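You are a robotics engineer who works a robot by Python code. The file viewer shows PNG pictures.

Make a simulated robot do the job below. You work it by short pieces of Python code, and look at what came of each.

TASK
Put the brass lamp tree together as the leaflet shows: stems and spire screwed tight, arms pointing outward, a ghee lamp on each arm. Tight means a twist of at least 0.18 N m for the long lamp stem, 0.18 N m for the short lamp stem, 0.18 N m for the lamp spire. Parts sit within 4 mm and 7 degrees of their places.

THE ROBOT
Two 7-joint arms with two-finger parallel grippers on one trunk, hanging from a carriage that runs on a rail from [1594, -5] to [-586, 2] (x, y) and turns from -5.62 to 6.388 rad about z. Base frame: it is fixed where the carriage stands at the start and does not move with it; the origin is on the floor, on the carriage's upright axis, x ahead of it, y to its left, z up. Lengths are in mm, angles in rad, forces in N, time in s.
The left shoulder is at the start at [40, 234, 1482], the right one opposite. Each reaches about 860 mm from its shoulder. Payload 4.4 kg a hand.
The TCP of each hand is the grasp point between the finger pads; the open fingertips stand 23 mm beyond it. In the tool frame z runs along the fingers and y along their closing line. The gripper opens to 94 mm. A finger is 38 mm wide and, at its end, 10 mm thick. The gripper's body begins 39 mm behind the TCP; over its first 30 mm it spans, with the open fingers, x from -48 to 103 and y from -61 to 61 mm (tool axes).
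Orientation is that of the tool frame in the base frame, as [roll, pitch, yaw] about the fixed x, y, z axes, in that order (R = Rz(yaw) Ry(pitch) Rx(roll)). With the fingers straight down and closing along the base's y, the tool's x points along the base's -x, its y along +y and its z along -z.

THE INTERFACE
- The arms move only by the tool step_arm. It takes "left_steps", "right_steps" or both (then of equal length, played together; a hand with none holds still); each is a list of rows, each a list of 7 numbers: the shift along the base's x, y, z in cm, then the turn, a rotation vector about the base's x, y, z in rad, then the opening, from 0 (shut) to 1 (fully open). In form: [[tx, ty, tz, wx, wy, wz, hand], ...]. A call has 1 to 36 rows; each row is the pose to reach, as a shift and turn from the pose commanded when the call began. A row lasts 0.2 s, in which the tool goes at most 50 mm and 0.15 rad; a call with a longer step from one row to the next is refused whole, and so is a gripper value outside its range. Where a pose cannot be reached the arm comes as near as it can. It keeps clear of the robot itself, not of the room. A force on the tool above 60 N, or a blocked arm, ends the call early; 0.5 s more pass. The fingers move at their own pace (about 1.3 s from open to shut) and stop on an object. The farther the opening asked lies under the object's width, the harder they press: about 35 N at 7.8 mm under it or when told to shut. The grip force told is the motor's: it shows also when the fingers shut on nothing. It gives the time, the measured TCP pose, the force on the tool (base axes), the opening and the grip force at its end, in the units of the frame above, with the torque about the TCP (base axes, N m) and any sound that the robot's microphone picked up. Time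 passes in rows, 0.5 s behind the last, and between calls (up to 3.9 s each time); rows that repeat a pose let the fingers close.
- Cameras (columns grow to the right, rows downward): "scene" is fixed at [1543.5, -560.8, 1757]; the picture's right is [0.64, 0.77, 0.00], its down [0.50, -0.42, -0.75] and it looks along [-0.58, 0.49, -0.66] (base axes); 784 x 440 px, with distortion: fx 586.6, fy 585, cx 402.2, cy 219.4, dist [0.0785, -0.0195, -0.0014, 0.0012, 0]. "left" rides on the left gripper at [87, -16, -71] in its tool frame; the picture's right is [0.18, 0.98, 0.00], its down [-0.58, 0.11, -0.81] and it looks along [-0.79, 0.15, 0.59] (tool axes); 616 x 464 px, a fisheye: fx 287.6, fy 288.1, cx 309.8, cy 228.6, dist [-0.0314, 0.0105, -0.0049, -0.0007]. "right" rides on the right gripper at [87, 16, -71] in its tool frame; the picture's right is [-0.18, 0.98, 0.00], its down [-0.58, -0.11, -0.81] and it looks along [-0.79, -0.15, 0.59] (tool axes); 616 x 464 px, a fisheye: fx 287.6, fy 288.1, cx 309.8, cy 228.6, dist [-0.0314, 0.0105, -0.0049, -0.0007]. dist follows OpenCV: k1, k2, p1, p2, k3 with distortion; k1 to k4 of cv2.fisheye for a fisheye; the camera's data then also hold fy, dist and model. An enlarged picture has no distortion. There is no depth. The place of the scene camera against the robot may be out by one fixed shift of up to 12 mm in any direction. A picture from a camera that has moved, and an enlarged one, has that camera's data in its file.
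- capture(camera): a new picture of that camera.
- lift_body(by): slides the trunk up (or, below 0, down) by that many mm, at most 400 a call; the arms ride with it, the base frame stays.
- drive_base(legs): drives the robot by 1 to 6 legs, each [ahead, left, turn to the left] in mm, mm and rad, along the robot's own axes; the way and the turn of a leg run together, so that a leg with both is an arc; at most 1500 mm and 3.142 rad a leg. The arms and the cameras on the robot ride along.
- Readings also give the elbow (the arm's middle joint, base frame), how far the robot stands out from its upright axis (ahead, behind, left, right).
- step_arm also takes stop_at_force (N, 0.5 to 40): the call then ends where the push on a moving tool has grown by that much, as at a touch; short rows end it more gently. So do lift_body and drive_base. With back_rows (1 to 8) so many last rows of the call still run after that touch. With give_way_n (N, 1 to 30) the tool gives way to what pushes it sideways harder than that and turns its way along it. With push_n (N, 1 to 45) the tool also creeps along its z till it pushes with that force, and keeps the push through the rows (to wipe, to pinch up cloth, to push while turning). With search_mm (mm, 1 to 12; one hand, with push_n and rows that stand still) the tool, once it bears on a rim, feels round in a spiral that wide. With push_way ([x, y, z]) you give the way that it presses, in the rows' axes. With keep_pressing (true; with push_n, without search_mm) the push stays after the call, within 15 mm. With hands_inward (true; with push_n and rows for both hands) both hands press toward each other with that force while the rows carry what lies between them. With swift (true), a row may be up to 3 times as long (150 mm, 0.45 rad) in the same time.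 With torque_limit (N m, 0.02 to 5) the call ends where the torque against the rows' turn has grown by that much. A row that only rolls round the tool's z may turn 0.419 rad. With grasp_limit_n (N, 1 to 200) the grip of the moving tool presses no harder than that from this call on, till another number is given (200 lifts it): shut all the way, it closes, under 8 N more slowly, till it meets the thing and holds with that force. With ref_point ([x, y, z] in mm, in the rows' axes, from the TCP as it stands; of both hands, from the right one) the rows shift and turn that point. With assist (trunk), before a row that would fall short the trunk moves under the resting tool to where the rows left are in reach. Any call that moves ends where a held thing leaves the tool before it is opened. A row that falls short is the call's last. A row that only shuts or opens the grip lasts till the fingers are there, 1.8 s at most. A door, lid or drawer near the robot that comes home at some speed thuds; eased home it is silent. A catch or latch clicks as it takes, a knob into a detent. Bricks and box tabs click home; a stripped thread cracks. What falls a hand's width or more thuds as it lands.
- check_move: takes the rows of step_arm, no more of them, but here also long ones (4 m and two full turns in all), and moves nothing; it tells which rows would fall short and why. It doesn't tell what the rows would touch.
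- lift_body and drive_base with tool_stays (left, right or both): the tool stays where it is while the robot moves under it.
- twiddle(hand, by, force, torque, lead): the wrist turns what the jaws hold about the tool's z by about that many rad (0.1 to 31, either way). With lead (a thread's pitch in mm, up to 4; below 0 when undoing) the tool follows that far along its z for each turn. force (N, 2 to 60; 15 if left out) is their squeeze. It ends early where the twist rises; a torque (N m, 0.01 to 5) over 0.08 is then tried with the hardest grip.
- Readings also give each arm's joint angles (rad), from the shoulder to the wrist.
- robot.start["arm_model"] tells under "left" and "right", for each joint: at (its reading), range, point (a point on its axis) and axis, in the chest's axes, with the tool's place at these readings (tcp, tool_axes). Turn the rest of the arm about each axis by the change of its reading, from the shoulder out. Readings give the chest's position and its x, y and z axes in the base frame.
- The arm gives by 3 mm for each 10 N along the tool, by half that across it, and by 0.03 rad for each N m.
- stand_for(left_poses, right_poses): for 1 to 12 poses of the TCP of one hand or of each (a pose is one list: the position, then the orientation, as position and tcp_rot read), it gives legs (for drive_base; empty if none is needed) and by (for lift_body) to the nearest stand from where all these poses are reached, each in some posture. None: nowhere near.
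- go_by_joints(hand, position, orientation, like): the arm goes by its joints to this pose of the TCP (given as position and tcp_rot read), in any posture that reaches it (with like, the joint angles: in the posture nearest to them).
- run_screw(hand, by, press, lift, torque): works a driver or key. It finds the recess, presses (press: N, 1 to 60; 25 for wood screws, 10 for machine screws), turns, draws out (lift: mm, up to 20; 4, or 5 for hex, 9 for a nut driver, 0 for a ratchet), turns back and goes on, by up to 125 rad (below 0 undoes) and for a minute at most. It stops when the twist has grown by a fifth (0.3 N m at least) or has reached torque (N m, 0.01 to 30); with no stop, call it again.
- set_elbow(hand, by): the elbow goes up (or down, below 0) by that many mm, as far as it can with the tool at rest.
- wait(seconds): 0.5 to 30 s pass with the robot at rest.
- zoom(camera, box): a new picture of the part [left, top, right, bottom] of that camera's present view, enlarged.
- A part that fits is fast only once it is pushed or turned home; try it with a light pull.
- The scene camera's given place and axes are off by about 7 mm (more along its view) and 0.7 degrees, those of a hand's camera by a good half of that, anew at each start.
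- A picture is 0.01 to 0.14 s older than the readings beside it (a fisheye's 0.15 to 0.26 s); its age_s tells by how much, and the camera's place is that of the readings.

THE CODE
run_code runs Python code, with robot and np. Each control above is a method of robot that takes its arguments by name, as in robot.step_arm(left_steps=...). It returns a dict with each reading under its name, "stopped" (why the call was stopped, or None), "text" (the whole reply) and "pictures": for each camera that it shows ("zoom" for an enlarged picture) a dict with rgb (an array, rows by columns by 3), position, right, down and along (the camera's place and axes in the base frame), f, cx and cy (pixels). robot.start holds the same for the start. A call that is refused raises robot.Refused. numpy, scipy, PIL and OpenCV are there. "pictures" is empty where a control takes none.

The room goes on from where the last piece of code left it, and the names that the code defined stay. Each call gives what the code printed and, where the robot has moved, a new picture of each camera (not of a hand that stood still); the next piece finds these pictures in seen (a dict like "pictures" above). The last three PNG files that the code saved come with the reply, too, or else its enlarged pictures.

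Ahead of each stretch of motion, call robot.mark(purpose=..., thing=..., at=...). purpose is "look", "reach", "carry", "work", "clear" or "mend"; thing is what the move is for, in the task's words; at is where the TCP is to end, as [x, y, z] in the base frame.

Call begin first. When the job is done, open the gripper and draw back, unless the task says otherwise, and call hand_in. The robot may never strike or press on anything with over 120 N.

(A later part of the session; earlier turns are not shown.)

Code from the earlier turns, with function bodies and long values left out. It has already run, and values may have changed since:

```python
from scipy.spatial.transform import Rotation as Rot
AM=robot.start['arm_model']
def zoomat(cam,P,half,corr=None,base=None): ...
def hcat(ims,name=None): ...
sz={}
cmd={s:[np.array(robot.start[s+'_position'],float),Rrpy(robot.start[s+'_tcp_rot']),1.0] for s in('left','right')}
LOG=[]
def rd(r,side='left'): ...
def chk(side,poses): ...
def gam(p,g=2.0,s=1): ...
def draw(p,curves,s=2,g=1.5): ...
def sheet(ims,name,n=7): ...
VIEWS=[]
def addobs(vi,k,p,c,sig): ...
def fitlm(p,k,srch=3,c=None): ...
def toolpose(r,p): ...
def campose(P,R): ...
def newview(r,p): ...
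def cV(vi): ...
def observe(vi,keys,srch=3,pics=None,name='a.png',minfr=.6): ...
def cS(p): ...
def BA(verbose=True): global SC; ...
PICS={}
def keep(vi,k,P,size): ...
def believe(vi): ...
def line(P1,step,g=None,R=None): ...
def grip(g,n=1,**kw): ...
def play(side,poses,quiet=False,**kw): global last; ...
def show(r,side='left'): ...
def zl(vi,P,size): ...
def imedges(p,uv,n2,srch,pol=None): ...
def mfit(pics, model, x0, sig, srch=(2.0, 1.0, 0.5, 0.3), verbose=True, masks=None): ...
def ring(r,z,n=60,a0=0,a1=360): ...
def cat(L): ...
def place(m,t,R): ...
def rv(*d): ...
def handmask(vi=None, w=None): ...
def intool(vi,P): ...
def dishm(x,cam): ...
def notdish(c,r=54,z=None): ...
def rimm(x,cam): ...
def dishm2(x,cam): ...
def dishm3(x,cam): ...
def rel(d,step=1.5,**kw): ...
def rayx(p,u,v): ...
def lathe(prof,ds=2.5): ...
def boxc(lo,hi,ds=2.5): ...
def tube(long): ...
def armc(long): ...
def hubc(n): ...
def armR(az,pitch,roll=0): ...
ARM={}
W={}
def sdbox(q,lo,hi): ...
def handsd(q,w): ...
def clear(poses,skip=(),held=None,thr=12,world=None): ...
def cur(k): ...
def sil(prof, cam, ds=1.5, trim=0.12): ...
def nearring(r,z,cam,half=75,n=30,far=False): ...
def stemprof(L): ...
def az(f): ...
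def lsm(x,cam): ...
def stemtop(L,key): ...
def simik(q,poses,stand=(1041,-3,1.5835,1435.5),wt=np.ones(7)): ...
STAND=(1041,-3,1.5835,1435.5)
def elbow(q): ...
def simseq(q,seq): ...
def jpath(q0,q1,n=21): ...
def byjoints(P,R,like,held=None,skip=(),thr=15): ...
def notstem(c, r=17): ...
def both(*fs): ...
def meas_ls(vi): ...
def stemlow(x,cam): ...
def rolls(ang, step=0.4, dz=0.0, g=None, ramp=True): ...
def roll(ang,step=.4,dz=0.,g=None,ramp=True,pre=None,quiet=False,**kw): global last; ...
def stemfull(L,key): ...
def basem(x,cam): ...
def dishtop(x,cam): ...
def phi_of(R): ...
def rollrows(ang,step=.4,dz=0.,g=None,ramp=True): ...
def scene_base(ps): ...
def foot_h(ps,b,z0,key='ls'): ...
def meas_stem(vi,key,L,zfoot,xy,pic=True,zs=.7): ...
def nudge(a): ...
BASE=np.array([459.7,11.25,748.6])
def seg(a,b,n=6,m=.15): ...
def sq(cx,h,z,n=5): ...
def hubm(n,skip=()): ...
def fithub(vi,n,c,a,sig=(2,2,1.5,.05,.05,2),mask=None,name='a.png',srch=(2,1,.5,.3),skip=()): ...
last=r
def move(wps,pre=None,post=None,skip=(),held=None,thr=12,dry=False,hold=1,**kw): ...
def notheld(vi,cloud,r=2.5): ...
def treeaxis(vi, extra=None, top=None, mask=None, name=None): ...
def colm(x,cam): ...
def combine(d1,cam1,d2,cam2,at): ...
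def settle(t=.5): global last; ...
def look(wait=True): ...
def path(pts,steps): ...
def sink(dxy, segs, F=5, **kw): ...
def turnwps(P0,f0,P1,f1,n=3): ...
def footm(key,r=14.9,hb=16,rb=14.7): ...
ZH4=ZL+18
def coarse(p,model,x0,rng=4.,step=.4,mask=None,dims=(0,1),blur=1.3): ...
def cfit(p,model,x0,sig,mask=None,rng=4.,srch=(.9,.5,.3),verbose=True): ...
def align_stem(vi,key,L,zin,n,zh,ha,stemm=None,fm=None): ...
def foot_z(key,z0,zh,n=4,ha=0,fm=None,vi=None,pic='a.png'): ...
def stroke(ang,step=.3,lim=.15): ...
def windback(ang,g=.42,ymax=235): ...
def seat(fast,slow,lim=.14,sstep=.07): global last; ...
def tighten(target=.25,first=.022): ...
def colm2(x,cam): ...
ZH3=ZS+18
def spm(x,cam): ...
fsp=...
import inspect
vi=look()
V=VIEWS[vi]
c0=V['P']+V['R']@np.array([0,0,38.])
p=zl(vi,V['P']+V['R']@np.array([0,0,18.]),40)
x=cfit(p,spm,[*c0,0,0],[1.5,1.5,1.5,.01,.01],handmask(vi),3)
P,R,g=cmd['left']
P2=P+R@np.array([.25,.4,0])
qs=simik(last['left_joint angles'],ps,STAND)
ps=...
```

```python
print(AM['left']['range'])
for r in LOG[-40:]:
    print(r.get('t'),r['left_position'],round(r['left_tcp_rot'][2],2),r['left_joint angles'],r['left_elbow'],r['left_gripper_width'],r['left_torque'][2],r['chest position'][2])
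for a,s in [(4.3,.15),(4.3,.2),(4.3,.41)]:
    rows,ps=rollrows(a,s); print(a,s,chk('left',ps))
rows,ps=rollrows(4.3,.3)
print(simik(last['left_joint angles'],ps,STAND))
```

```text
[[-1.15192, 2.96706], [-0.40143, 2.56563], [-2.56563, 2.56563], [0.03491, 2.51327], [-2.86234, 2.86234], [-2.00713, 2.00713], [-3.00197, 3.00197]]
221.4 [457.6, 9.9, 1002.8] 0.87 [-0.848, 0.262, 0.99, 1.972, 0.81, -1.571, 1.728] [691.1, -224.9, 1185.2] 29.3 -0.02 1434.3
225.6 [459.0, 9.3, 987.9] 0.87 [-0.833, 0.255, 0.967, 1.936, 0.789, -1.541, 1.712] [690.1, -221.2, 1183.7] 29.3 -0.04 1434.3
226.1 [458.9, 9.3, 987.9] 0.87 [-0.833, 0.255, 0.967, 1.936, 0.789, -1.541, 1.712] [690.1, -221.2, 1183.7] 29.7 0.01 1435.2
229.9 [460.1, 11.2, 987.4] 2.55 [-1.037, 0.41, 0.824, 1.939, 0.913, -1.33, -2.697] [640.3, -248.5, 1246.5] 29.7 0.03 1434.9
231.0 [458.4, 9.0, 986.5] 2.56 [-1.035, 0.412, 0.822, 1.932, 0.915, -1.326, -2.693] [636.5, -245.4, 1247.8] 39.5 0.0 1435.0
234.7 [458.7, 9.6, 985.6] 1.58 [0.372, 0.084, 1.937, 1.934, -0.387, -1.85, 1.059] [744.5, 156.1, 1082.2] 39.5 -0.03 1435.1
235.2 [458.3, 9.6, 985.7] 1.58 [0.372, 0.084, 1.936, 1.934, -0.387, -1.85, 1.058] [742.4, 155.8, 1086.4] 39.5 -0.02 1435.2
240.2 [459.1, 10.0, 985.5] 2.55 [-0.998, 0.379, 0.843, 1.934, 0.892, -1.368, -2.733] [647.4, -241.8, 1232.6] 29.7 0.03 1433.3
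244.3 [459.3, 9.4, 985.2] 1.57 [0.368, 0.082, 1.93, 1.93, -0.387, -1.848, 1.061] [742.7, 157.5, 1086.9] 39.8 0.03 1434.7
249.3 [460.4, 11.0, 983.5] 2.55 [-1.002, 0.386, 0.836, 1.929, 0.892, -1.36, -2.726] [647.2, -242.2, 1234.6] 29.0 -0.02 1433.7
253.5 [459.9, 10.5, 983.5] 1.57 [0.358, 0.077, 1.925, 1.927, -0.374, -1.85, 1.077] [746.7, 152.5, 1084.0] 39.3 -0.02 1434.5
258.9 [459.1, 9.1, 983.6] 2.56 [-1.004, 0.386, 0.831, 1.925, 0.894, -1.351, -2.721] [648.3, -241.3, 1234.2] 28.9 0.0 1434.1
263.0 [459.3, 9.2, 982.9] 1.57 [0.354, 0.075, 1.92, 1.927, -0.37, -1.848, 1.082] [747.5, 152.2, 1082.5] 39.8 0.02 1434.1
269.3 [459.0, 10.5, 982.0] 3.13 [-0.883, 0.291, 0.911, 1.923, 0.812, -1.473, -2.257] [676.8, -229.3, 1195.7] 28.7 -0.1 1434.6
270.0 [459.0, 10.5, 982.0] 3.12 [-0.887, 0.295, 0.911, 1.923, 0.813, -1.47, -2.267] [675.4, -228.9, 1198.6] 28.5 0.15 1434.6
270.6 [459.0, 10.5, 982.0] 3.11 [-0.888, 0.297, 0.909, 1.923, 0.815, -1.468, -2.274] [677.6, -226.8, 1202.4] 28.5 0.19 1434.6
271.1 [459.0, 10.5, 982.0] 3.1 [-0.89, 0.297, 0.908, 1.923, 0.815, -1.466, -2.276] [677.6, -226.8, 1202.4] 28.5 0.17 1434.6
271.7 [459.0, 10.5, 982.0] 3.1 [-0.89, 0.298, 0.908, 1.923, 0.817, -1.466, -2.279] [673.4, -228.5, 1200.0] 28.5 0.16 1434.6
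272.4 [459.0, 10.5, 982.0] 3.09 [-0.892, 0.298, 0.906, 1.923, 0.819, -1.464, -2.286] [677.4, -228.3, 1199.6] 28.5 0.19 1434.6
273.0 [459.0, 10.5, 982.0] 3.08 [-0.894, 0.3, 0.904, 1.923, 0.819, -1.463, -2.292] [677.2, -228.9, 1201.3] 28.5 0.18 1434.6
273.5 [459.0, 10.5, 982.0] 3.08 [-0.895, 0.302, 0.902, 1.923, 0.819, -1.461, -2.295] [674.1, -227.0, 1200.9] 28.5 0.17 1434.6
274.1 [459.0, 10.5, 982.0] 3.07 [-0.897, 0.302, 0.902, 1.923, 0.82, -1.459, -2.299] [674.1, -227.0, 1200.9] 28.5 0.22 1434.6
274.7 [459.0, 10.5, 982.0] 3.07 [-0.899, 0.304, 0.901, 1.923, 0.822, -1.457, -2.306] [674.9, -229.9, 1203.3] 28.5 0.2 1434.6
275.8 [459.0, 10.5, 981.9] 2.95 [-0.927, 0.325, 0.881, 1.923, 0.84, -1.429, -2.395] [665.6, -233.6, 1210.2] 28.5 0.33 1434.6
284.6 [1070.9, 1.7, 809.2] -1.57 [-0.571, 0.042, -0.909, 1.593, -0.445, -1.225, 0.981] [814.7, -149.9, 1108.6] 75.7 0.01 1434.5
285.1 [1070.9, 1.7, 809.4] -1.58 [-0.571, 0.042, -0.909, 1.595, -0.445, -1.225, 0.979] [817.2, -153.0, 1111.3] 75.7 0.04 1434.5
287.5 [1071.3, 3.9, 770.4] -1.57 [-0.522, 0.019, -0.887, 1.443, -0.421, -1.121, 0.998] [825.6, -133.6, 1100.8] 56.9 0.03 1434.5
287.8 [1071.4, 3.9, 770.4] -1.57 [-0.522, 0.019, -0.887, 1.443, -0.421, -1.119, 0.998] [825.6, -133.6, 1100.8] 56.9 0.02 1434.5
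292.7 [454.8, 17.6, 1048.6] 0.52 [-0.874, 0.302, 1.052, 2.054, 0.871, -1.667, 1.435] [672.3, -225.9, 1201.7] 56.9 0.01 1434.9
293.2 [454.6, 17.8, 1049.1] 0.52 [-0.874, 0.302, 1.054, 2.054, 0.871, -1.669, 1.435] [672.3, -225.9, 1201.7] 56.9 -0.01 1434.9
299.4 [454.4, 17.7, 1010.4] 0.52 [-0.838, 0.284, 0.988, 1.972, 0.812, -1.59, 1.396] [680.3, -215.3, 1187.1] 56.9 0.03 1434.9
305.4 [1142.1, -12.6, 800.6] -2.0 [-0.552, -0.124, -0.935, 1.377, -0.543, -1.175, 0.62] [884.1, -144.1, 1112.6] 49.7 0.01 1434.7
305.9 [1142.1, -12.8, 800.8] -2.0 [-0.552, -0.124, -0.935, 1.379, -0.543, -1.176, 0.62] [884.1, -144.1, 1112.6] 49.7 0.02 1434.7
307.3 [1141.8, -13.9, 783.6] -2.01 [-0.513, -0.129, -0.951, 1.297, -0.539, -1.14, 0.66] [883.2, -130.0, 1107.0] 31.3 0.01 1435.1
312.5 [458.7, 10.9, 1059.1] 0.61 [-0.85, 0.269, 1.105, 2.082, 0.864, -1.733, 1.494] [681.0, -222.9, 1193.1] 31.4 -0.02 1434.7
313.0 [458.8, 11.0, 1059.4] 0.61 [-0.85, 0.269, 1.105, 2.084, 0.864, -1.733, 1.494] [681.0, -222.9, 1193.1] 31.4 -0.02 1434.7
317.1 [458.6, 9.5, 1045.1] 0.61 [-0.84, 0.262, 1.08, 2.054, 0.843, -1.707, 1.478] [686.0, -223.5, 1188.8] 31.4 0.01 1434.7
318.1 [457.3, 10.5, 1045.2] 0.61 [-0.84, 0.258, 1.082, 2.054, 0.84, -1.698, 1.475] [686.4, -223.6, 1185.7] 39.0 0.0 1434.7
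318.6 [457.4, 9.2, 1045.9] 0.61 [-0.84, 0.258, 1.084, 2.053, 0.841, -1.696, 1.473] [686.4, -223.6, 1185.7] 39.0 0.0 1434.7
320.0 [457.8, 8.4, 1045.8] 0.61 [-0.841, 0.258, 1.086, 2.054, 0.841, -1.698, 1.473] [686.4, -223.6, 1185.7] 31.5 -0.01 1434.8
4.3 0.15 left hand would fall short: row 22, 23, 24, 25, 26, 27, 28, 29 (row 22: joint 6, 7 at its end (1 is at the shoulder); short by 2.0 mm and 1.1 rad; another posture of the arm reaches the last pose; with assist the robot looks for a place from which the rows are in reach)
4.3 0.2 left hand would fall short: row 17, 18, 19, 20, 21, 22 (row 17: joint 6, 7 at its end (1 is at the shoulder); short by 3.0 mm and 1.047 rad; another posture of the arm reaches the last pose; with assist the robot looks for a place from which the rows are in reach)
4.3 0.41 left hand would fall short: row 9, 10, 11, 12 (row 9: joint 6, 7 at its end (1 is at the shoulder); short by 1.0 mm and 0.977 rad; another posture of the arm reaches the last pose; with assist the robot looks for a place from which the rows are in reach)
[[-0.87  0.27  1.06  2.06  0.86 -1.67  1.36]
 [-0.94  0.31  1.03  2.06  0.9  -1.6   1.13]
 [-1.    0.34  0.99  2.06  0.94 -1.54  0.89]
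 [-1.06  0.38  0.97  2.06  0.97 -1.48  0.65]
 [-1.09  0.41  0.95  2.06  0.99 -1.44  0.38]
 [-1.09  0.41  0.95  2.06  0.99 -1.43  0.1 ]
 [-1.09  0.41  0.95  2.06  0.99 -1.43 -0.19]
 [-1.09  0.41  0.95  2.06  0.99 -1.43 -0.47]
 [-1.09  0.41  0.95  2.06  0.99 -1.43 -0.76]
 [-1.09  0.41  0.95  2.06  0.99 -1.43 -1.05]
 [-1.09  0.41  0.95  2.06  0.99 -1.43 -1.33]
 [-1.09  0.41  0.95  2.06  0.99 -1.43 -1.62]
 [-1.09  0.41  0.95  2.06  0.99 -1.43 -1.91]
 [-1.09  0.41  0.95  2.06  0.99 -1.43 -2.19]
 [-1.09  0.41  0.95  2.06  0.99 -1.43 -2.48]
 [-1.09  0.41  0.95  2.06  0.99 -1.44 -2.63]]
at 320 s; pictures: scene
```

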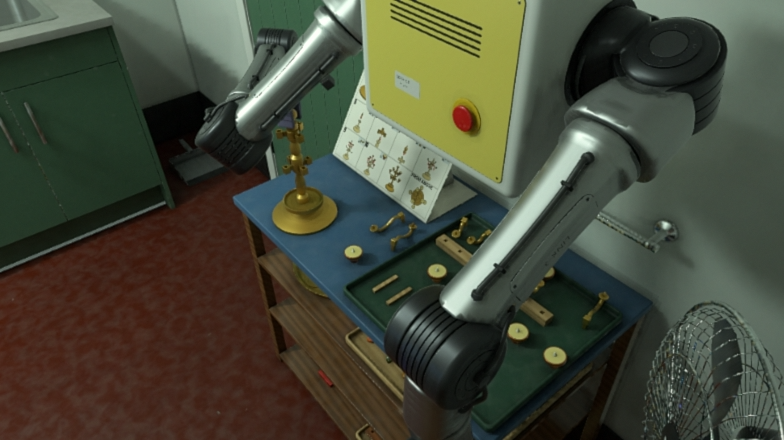

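```python
rows,ps=rollrows(4.35,.3,dz=-4.35*1.25/6.283); t=robot.check_move(left_steps=rows)['text']; print(t)
if 'every row is in reach' in t:
    r=roll(4.35,.3,dz=-4.35*1.25/6.283,torque_limit=.15)
    print(r['left joints allow a turn about the tool\'s z of'] if 'left joints allow a turn about the tool\'s z of' in r else '')
    g_,xh=foot_z('spire',ZH3+4.2,ZH3,n=3,ha=-.5,fm=fsp)
    rows,ps=rollrows(-5.3); print(robot.check_move(left_steps=rows)['text']); qs=simik(last['left_joint angles'],ps,STAND); print(np.array([elbow(q) for q in qs])[::2],qs[-1])
```

```text
every row is in reach
t 323.7   | [ 458.8   10.  1044.7] meas-cmd [-1.18 -0.07 -0.23] mrad [ 7. -3. -1.] F [2.7, 1.6, 6.3] T [0.0, 0.0, 0.03] w 30.5 gf 16.7 
    q [-1.018, 0.356, 0.986, 2.054, 0.956, -1.517, -2.74] el [652.1, -249.9, 1243.2]
    turned 4.35
[0.349, -6.283]
  hub [460.36  10.41  -0.97] gap 4.22
every row is in reach
[[ 662.69 -245.47 1229.39]
 [ 693.16 -217.56 1180.31]
 [ 720.24 -174.22 1134.77]
 [ 738.22 -126.15 1102.46]
 [ 745.12  -97.28 1088.77]
 [ 749.27  -72.14 1079.58]
 [ 752.38  -40.95 1071.25]
 [ 753.45  -13.09 1066.46]] [-0.13  0.06  1.54  2.07  0.15 -1.95  1.65]
at 324 s; pictures: scene, left, a.png
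```

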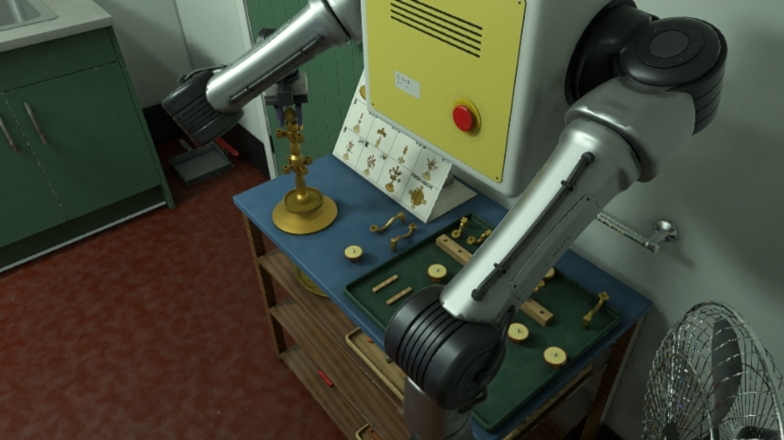

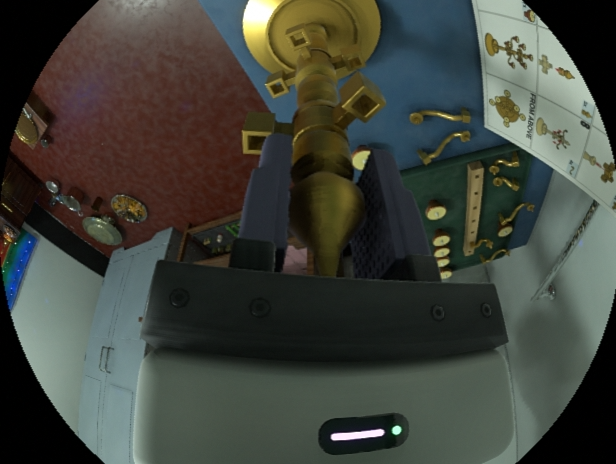

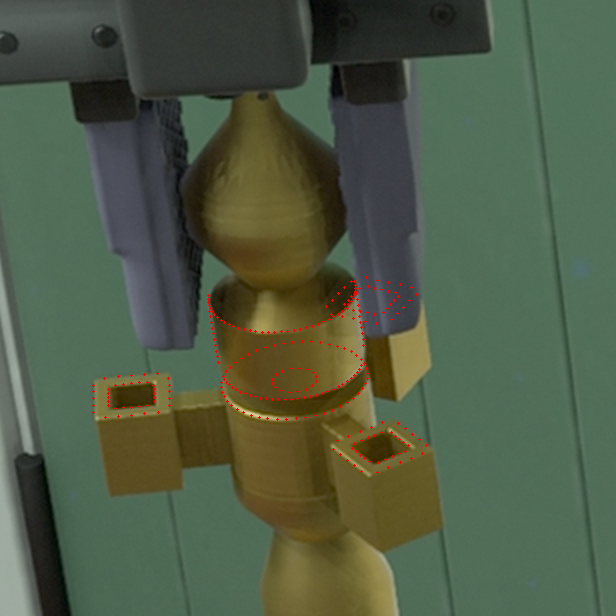

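```python
r=windback(5.3,g=.44)
dev=np.linalg.norm(rd(r)[0]-cmd['left'][0]); da=Rot.from_matrix(rd(r)[1]@cmd['left'][1].T).magnitude()
if not r['stopped'] and dev<4.5 and da<.025:
    rows,ps=rollrows(5.3,.3,dz=-1.05); t=robot.check_move(left_steps=rows)['text']; print(t)
    if 'every row is in reach' in t:
        r=stroke(5.3); g_,xh=foot_z('spire',ZH3+3.2,ZH3,n=3,ha=-.5,fm=fsp)
```

```text
t 328.2   | [ 458.8    9.  1043.5] meas-cmd [-1.18 -1.07 -1.43] mrad [-0. -3.  6.] F [-0.1, 0.1, 0.4] T [0.03, 0.0, 0.0] w 41.9 gf 0.0 
    q [-0.737, 0.208, 1.14, 2.049, 0.763, -1.784, 2.335] el [703.9, -200.8, 1159.1]
    turned -5.3
every row is in reach
t 333.3   | [ 459.7    9.6 1042.8] meas-cmd [-0.28 -0.47 -1.08] mrad [ 7. -2. -4.] F [4.4, -0.1, 1.0] T [0.02, 0.06, 0.06] w 30.2 gf 15.8 
    q [-1.031, 0.363, 0.976, 2.053, 0.956, -1.496, -2.735] el [651.2, -249.7, 1247.6]
    turned 5.3
  hub [460.36  10.42  -0.97] gap 3.22
at 333 s; pictures: scene, a.png
```

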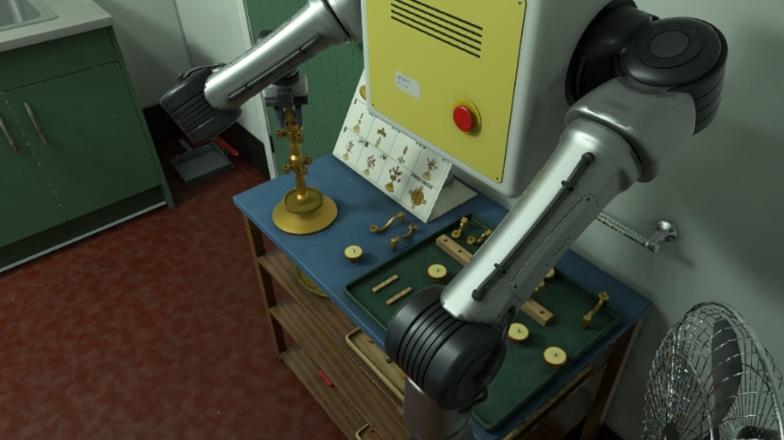

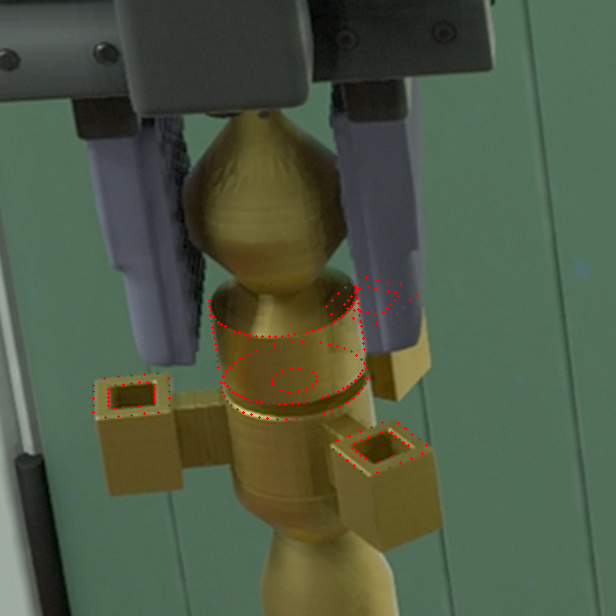

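```python
r=windback(5.3,g=.44)
dev=np.linalg.norm(rd(r)[0]-cmd['left'][0]); da=Rot.from_matrix(rd(r)[1]@cmd['left'][1].T).magnitude()
if not r['stopped'] and dev<4.5 and da<.025:
    r=stroke(5.3); g_,xh=foot_z('spire',ZH3+2.2,ZH3,n=3,ha=-.5,fm=fsp)
```

```text
t 337.6   | [ 457.     9.5 1043.5] meas-cmd [-2.98 -0.57 -0.38] mrad [ 5. -5.  1.] F [-0.6, 0.3, -0.1] T [0.01, -0.02, -0.01] w 41.9 gf 0.0 
    q [-0.726, 0.201, 1.147, 2.049, 0.757, -1.791, 2.32] el [707.7, -196.9, 1155.8]
    turned -5.3
t 342.6   | [ 458.8   10.2 1041.5] meas-cmd [-1.18  0.13 -1.33] mrad [ 4. -6. -5.] F [3.2, -0.7, 1.6] T [0.1, -0.04, 0.05] w 30.8 gf 15.0 
    q [-1.019, 0.356, 0.977, 2.053, 0.949, -1.513, -2.742] el [657.0, -250.5, 1241.9]
    turned 5.3
  hub [460.38  10.42  -0.95] gap 2.14
at 343 s; pictures: scene, a.png
```

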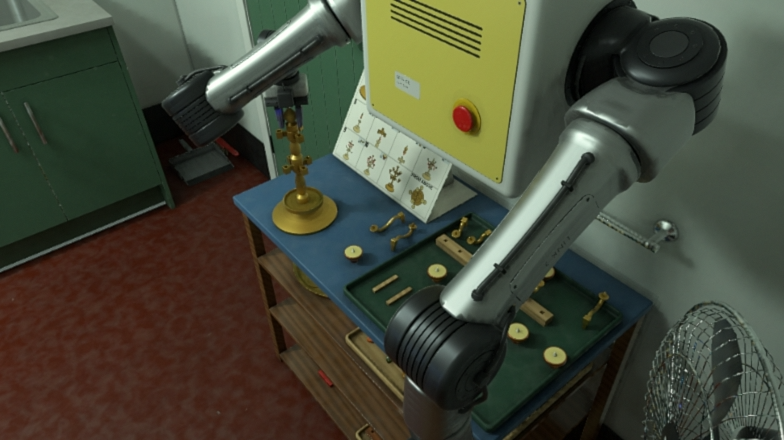

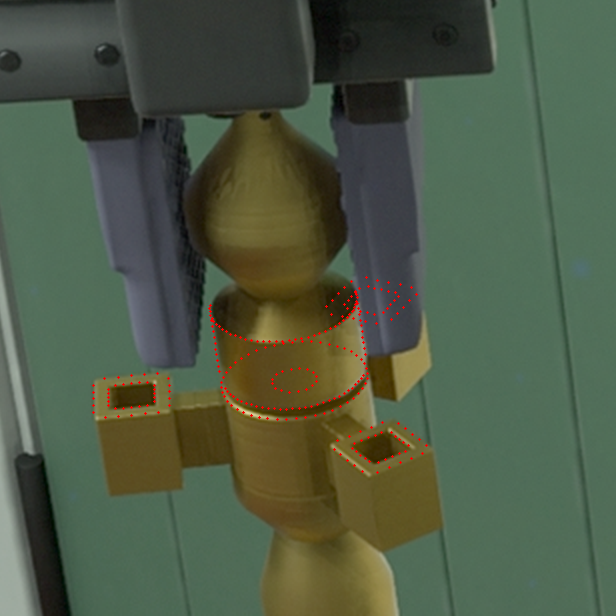

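```python
r=windback(5.3,g=.44)
dev=np.linalg.norm(rd(r)[0]-cmd['left'][0]); da=Rot.from_matrix(rd(r)[1]@cmd['left'][1].T).magnitude()
if not r['stopped'] and dev<4.5 and da<.025:
    r=stroke(5.3); g_,xh=foot_z('spire',ZH3+1.1,ZH3,n=3,ha=-.5,fm=fsp)
```

```text
t 346.5   | [ 457.7    8.9 1041.2] meas-cmd [-2.28 -1.17 -1.63] mrad [-2. -6.  1.] F [-0.2, -0.6, -0.4] T [-0.01, 0.0, 0.01] w 41.8 gf 0.0 
    q [-0.733, 0.204, 1.14, 2.046, 0.759, -1.784, 2.327] el [704.4, -198.1, 1158.7]
    turned -5.3
t 351.6   | [ 459.1   10.1 1039.9] meas-cmd [-0.88  0.03 -1.87] mrad [ 5. -7. -7.] F [5.3, 1.5, 0.9] T [-0.01, 0.03, 0.06] w 30.7 gf 16.0 
    q [-1.031, 0.365, 0.97, 2.047, 0.958, -1.492, -2.74] el [652.0, -250.2, 1242.5]
    turned 5.3
  hub [460.31  10.42  -0.98] gap 1.1
at 352 s; pictures: scene, a.png
```

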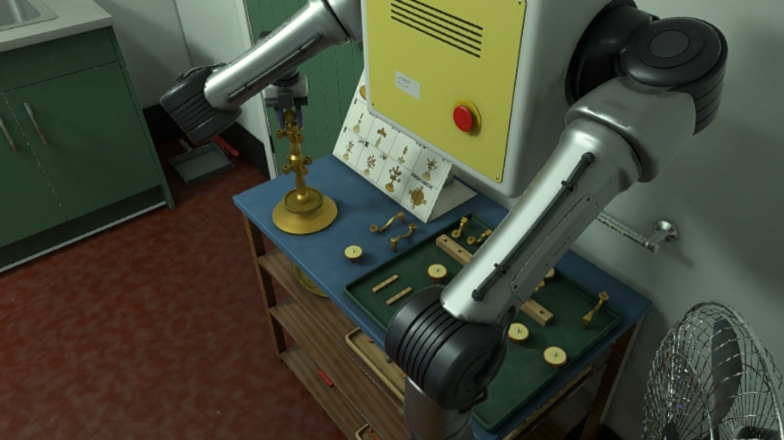

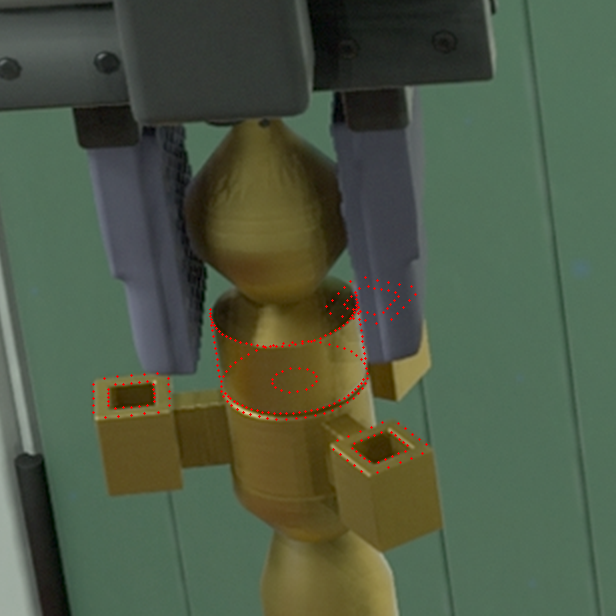

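```python
rows,ps=rollrows(-5.8); t=robot.check_move(left_steps=rows)['text']; print(t)
if 'every row is in reach' in t:
    r=windback(5.8,g=.44)
    dev=np.linalg.norm(rd(r)[0]-cmd['left'][0]); da=Rot.from_matrix(rd(r)[1]@cmd['left'][1].T).magnitude()
    if not r['stopped'] and dev<4.5 and da<.025:
        r=seat(4.4,1.15); g_,xh=foot_z('spire',ZH3+.1,ZH3,n=3,ha=-.5,fm=fsp)
        print(r['left joints allow a turn about the tool\'s z of'])
```

```text
every row is in reach
t 356.7   | [ 458.4    8.3 1041.7] meas-cmd [-1.58 -1.77 -0.07] mrad [ 1. -2.  3.] F [-0.7, 0.3, -0.1] T [-0.05, -0.01, -0.04] w 41.6 gf 0.1 
    q [-0.616, 0.154, 1.211, 2.046, 0.661, -1.869, 2.717] el [722.5, -169.1, 1129.1]
    turned -5.8
t 364.7 STOP: stopped in row 33 (left hand): the torque grew by the amount asked; the commanded pose is now the measured one | [ 459.8   11.1 1038.6] meas-cmd [-0.18  1.03 -2.11] mrad [ 5. -1. -0.] F [1.6, -0.3, -0.1] T [-0.03, 0.02, -0.09] w 30.7 gf 16.0 
    q [-0.953, 0.316, 1.005, 2.049, 0.904, -1.567, -2.346] el [669.1, -241.9, 1217.4]
    turned 5.36
  hub [460.43  10.39  -0.9 ] gap 0.11
[0.698, -5.76]
at 365 s; pictures: scene, left, a.png
```

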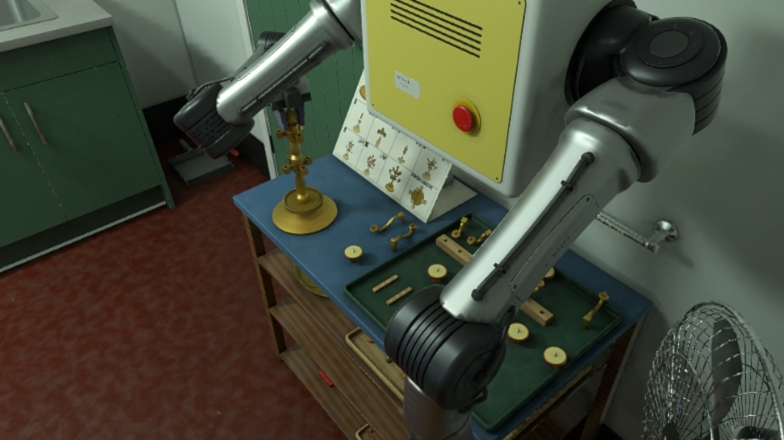

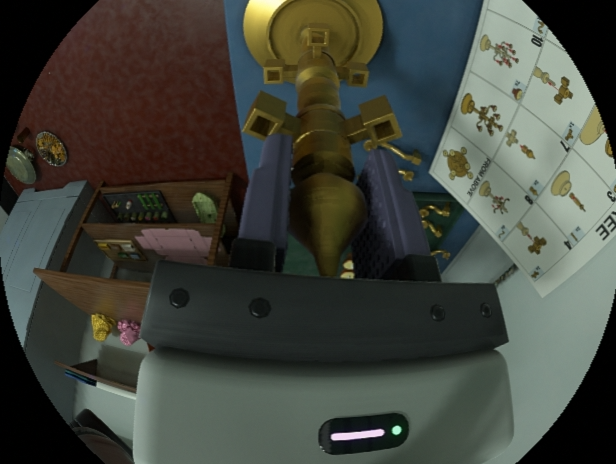

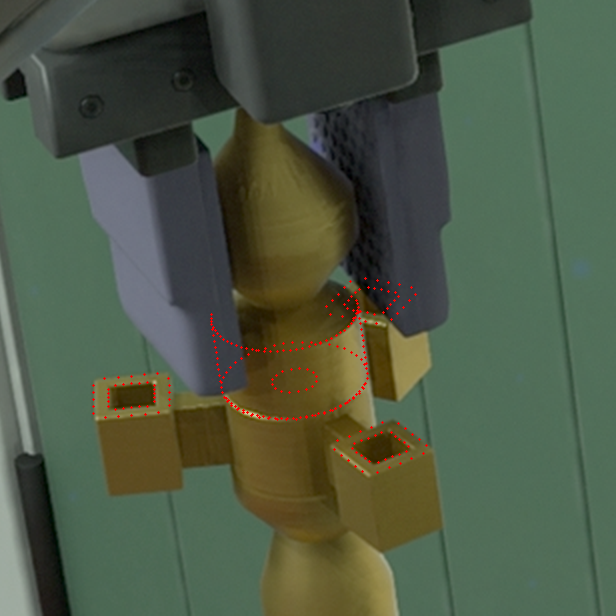

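```python
r=roll(.15,.03,ramp=False,pre=0.,grasp_limit_n=200)
r=settle(); print(r['left_torque'],r['left_force'],r['left_gripper_force'])
```

```text
t 366.2   | [ 459.8   11.1 1038.5] meas-cmd [-0.18  1.03 -2.21] mrad [ 3. -1. 18.] F [-0.3, 0.0, 0.4] T [-0.05, -0.02, 0.27] w 30.4 gf 34.0 
    q [-0.932, 0.304, 1.016, 2.047, 0.892, -1.588, -2.494] el [673.5, -235.9, 1214.4]
    turned 0.15
[0.01, 0.01, 0.17] [-0.1, -0.5, 0.2] 34.0
at 367 s; pictures: scene, left
```

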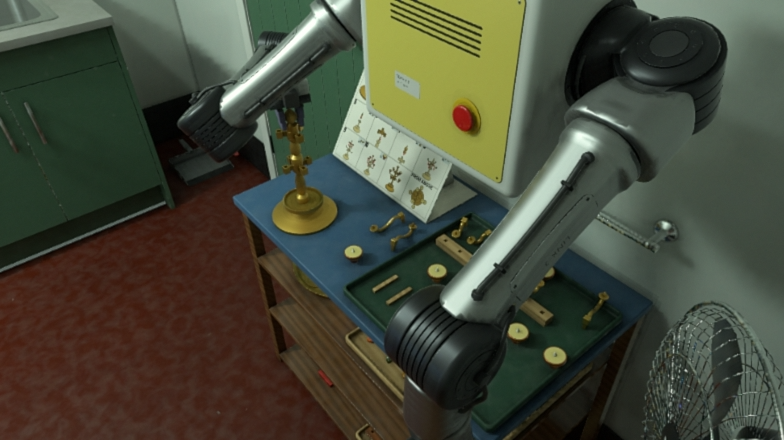

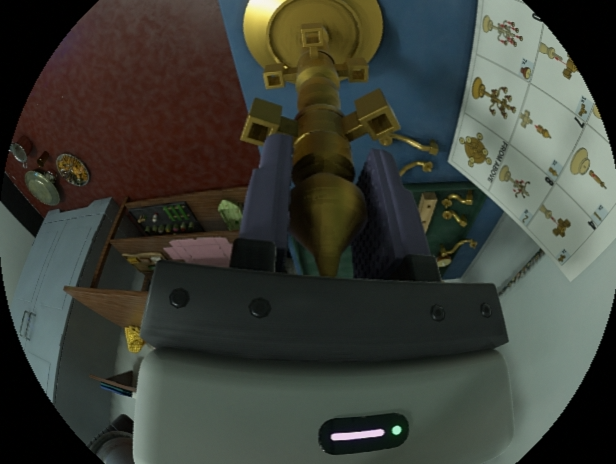

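```python
r=roll(.12,.03,ramp=False)
r=settle(); print(r['left_torque'],r['left_force'],r['left_gripper_force'])
g_,xh=foot_z('spire',ZH3+.1,ZH3,n=3,ha=-.9,fm=fsp)
```

```text
t 367.8   | [ 459.8   11.  1038.5] meas-cmd [-0.18  0.93 -2.21] mrad [ 3. -1. 18.] F [1.4, -0.2, 0.5] T [-0.03, 0.01, 0.35] w 30.4 gf 34.2 
    q [-0.96, 0.321, 1.0, 2.047, 0.909, -1.56, -2.588] el [664.5, -246.8, 1222.4]
    turned 0.12
[-0.01, -0.04, 0.2] [-0.6, -0.2, -0.3] 34.1
  hub [459.75  11.38  -0.11] gap -0.3
at 368 s; pictures: scene, left, a.png
```

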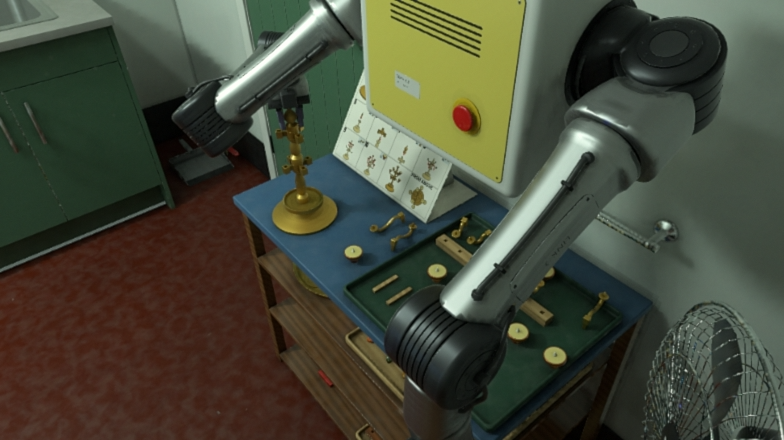

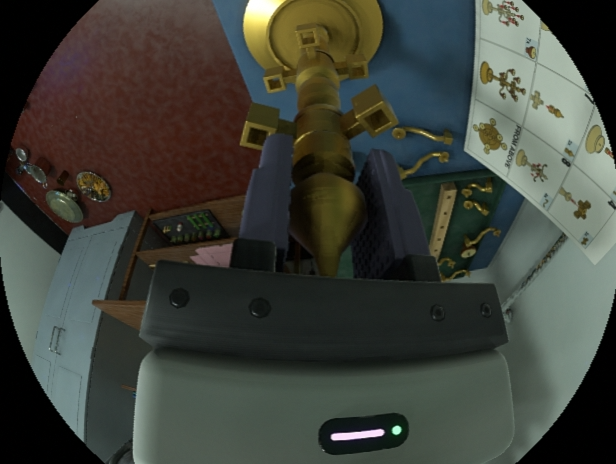

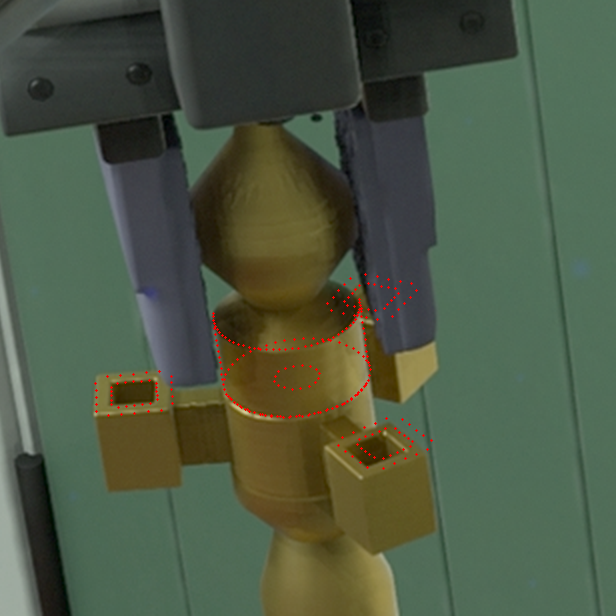

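```python
P,R=rd(last); VIEWS.append(dict(kind='tmp',P=P,R=R)); hm=handmask(len(VIEWS)-1)
ps3=zoomat('scene',[460,10,ZH3],36,cS); ps4=zoomat('scene',[460,10,ZH4],36,cS)
for ha in (-1,-3,-5,-7):
    x3=cfit(ps3,hubm(3),[*BASE[:2],ZH3,0,0,ha],[1,1,.05,.05,.05,3],both(hm,notstem(np.array([460,10,ZH3+20.]),16)),2)
    x4=cfit(ps4,hubm(4),[*BASE[:2],ZH4,0,0,ha],[1,1,.05,.05,.05,3],both(hm,notstem(np.array([460,10,ZH4+20.]),16)),2)
hcat([draw(ps3,[hubm(3)(x3,0)[0]],1),draw(ps4,[hubm(4)(x4,0)[0]],1)]).save('a.png')
```

```text
fit [ 460.51   10.37 1003.3     0.     -0.     -3.51] +- [0.15 0.13 0.05 0.05 0.05 0.26] n 95 inl 0.8
fit [459.9    9.83 910.3    0.     0.    -2.51] +- [0.11 0.08 0.05 0.05 0.05 0.15] n 161 inl 0.88
fit [ 460.51   10.38 1003.3     0.     -0.     -3.56] +- [0.15 0.12 0.05 0.05 0.05 0.26] n 95 inl 0.8
fit [459.9    9.83 910.3    0.     0.    -2.52] +- [0.11 0.08 0.05 0.05 0.05 0.15] n 161 inl 0.88
fit [ 460.5    10.44 1003.3     0.     -0.     -3.64] +- [0.15 0.13 0.05 0.05 0.05 0.26] n 95 inl 0.78
fit [461.38   9.78 910.3   -0.     0.    -5.2 ] +- [0.15 0.1  0.05 0.05 0.05 0.27] n 159 inl 0.61
fit [ 460.53   11.45 1003.3    -0.      0.     -5.48] +- [0.18 0.21 0.05 0.05 0.05 0.45] n 89 inl 0.6
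fit [461.47   9.74 910.3    0.     0.    -5.43] +- [0.15 0.1  0.05 0.05 0.05 0.27] n 158 inl 0.61
at 368 s; pictures: a.png
```

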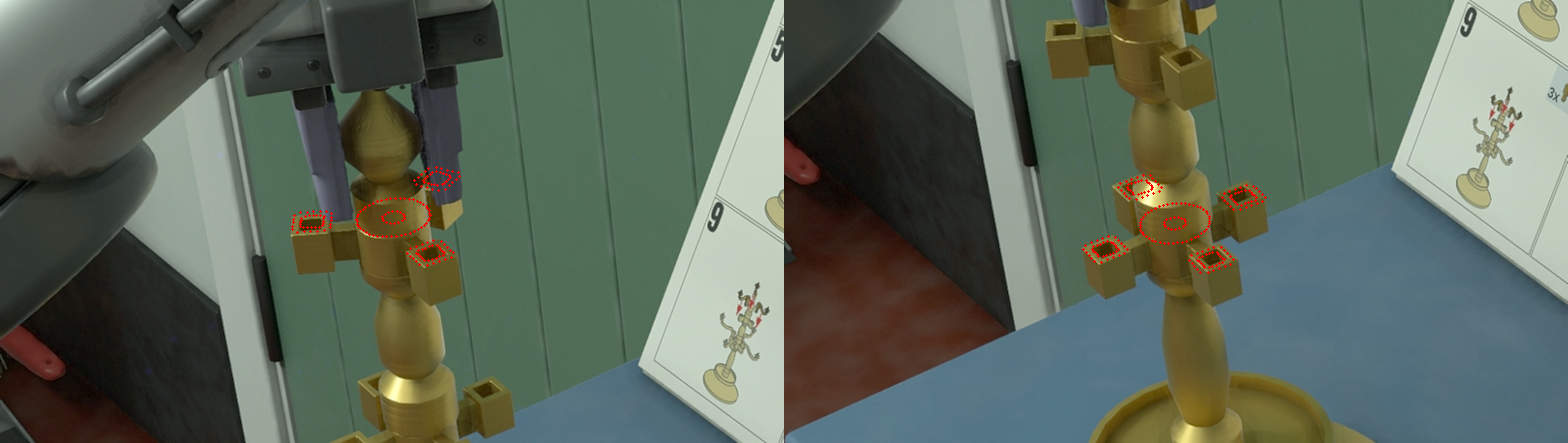

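```python
H3=np.array([460.5,10.4,ZH3]); A3=-3.55; H4=np.array([459.9,9.9,ZH4]); A4=-2.5
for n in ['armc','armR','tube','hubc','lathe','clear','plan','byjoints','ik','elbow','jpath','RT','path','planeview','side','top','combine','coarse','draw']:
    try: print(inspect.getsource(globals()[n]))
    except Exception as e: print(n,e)
print(ARM); print({k:len(v) for k,v in W.items()}); print({k:[(a,) for a,b in v] for k,v in PICS.items()}); print(sz.keys())
```

```text
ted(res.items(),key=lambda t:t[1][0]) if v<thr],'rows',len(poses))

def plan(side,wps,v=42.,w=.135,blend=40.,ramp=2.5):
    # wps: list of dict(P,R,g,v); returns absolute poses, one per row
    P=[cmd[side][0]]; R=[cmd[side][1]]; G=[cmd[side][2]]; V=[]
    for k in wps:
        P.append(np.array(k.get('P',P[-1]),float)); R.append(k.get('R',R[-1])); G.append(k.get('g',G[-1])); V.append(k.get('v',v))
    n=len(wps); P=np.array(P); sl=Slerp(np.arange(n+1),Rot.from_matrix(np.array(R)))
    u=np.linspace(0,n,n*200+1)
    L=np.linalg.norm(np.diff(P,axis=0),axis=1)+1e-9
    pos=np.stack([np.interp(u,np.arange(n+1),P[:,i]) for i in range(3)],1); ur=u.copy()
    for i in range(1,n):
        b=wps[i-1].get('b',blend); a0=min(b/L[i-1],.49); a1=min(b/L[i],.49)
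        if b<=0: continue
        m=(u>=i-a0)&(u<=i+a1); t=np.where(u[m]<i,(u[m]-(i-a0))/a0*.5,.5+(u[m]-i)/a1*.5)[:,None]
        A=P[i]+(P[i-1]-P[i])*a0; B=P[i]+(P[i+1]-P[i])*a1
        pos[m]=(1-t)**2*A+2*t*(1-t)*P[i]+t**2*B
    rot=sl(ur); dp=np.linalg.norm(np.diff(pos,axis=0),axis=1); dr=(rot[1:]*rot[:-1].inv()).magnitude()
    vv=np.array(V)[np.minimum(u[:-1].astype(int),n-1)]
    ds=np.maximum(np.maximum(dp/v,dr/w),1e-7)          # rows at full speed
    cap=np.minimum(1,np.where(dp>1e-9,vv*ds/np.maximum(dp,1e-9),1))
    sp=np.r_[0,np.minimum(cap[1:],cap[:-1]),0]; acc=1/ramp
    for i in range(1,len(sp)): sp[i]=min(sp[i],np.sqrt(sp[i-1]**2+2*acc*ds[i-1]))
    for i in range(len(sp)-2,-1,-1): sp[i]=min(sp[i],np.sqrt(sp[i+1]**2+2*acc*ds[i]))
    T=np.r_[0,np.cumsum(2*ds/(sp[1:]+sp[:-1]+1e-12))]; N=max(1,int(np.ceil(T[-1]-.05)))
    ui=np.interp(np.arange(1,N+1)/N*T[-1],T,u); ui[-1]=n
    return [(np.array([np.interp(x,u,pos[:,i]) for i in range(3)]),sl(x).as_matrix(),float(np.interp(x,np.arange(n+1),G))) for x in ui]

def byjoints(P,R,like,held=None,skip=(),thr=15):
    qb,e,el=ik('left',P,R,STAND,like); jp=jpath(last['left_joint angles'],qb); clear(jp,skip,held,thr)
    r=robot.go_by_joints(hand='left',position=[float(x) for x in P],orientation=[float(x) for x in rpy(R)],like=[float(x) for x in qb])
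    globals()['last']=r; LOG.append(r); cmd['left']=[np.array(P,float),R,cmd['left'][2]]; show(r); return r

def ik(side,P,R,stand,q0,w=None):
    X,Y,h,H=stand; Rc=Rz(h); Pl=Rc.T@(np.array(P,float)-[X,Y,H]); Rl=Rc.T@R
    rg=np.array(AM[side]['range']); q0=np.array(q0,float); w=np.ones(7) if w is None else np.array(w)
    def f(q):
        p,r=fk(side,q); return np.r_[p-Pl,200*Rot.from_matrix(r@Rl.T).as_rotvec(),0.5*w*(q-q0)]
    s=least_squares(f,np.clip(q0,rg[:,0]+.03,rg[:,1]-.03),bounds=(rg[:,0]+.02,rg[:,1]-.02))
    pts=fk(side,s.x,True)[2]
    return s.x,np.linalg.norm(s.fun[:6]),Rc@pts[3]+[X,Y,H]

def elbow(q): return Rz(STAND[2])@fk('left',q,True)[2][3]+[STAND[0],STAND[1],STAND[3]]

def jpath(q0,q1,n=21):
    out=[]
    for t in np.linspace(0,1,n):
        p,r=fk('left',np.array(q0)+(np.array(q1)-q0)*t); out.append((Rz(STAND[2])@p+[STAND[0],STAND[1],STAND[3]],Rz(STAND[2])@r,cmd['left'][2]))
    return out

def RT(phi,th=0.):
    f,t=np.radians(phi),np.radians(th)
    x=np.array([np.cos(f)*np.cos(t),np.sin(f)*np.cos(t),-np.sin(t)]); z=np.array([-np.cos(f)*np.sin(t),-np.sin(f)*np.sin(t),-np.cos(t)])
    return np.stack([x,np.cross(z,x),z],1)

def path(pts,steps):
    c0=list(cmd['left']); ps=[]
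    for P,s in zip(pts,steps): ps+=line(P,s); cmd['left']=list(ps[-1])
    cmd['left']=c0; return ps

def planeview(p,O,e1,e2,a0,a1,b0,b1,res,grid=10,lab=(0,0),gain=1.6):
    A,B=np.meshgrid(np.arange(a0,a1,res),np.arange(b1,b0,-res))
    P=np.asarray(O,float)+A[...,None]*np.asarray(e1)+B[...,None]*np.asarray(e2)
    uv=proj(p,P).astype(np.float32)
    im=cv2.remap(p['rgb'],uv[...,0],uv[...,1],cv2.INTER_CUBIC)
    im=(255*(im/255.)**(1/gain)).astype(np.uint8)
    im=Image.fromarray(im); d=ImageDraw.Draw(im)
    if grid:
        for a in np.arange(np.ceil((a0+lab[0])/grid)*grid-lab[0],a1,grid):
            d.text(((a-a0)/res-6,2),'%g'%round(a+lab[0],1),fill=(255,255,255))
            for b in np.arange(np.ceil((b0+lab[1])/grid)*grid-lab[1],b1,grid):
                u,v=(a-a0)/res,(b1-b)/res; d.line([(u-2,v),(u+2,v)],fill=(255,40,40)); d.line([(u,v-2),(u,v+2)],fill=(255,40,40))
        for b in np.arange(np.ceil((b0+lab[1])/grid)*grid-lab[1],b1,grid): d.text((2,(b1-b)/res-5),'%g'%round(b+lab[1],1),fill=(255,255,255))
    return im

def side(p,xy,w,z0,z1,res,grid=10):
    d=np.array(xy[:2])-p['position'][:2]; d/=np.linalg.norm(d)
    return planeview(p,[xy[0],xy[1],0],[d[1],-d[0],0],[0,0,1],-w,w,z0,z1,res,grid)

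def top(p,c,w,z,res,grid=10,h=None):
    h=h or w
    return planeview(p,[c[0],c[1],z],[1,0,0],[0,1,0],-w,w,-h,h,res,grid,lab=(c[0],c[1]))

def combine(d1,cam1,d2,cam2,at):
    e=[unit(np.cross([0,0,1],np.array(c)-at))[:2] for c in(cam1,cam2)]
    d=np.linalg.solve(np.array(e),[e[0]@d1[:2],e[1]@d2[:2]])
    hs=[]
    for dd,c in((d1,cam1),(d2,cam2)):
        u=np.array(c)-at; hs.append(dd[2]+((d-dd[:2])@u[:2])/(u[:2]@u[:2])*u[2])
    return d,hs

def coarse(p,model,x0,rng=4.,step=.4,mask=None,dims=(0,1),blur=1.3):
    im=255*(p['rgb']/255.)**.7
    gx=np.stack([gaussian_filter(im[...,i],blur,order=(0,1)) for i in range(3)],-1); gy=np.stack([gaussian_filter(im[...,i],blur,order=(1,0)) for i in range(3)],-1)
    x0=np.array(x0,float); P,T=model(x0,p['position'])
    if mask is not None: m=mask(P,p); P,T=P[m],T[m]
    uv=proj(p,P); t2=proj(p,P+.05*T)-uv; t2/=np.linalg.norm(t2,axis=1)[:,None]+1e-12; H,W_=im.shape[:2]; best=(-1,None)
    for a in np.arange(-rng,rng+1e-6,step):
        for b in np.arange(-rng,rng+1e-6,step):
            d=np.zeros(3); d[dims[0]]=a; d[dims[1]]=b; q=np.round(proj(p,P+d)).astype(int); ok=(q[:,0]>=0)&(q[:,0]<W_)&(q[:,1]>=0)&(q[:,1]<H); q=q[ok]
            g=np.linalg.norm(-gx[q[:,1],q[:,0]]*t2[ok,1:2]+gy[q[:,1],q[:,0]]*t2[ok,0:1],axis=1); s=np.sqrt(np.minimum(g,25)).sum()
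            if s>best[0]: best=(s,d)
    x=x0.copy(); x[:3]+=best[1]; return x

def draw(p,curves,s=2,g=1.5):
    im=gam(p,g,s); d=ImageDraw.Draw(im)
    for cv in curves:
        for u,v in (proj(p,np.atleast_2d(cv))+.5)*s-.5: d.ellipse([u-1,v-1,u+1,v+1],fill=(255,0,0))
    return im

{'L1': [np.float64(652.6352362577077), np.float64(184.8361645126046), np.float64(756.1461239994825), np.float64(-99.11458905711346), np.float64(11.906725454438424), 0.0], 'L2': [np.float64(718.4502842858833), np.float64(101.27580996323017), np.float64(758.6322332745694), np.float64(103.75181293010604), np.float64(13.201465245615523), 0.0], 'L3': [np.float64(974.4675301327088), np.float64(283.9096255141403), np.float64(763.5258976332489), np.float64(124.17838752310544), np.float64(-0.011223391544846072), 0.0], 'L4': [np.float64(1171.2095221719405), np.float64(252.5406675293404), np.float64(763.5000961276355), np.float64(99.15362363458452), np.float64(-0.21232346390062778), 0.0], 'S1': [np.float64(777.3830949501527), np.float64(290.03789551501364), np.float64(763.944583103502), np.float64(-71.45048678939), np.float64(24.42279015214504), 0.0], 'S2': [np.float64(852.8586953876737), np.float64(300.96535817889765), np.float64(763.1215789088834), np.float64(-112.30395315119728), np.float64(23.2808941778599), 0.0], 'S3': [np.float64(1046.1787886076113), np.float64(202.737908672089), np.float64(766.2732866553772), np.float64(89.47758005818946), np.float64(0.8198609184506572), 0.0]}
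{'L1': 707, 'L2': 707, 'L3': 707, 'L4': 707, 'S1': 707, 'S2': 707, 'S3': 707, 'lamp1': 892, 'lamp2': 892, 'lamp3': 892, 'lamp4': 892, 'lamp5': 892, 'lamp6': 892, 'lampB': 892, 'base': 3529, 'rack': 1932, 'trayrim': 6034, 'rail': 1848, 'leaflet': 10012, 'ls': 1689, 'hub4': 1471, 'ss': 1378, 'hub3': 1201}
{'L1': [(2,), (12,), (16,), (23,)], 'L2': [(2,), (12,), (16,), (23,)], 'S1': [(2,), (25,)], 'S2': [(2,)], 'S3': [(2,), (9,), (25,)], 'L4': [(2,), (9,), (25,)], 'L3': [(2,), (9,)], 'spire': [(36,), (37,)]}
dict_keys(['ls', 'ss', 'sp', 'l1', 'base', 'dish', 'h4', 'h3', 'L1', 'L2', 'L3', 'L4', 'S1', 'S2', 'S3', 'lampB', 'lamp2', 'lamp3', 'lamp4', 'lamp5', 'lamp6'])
at 368 s; pictures: none, as the robot has not moved
```

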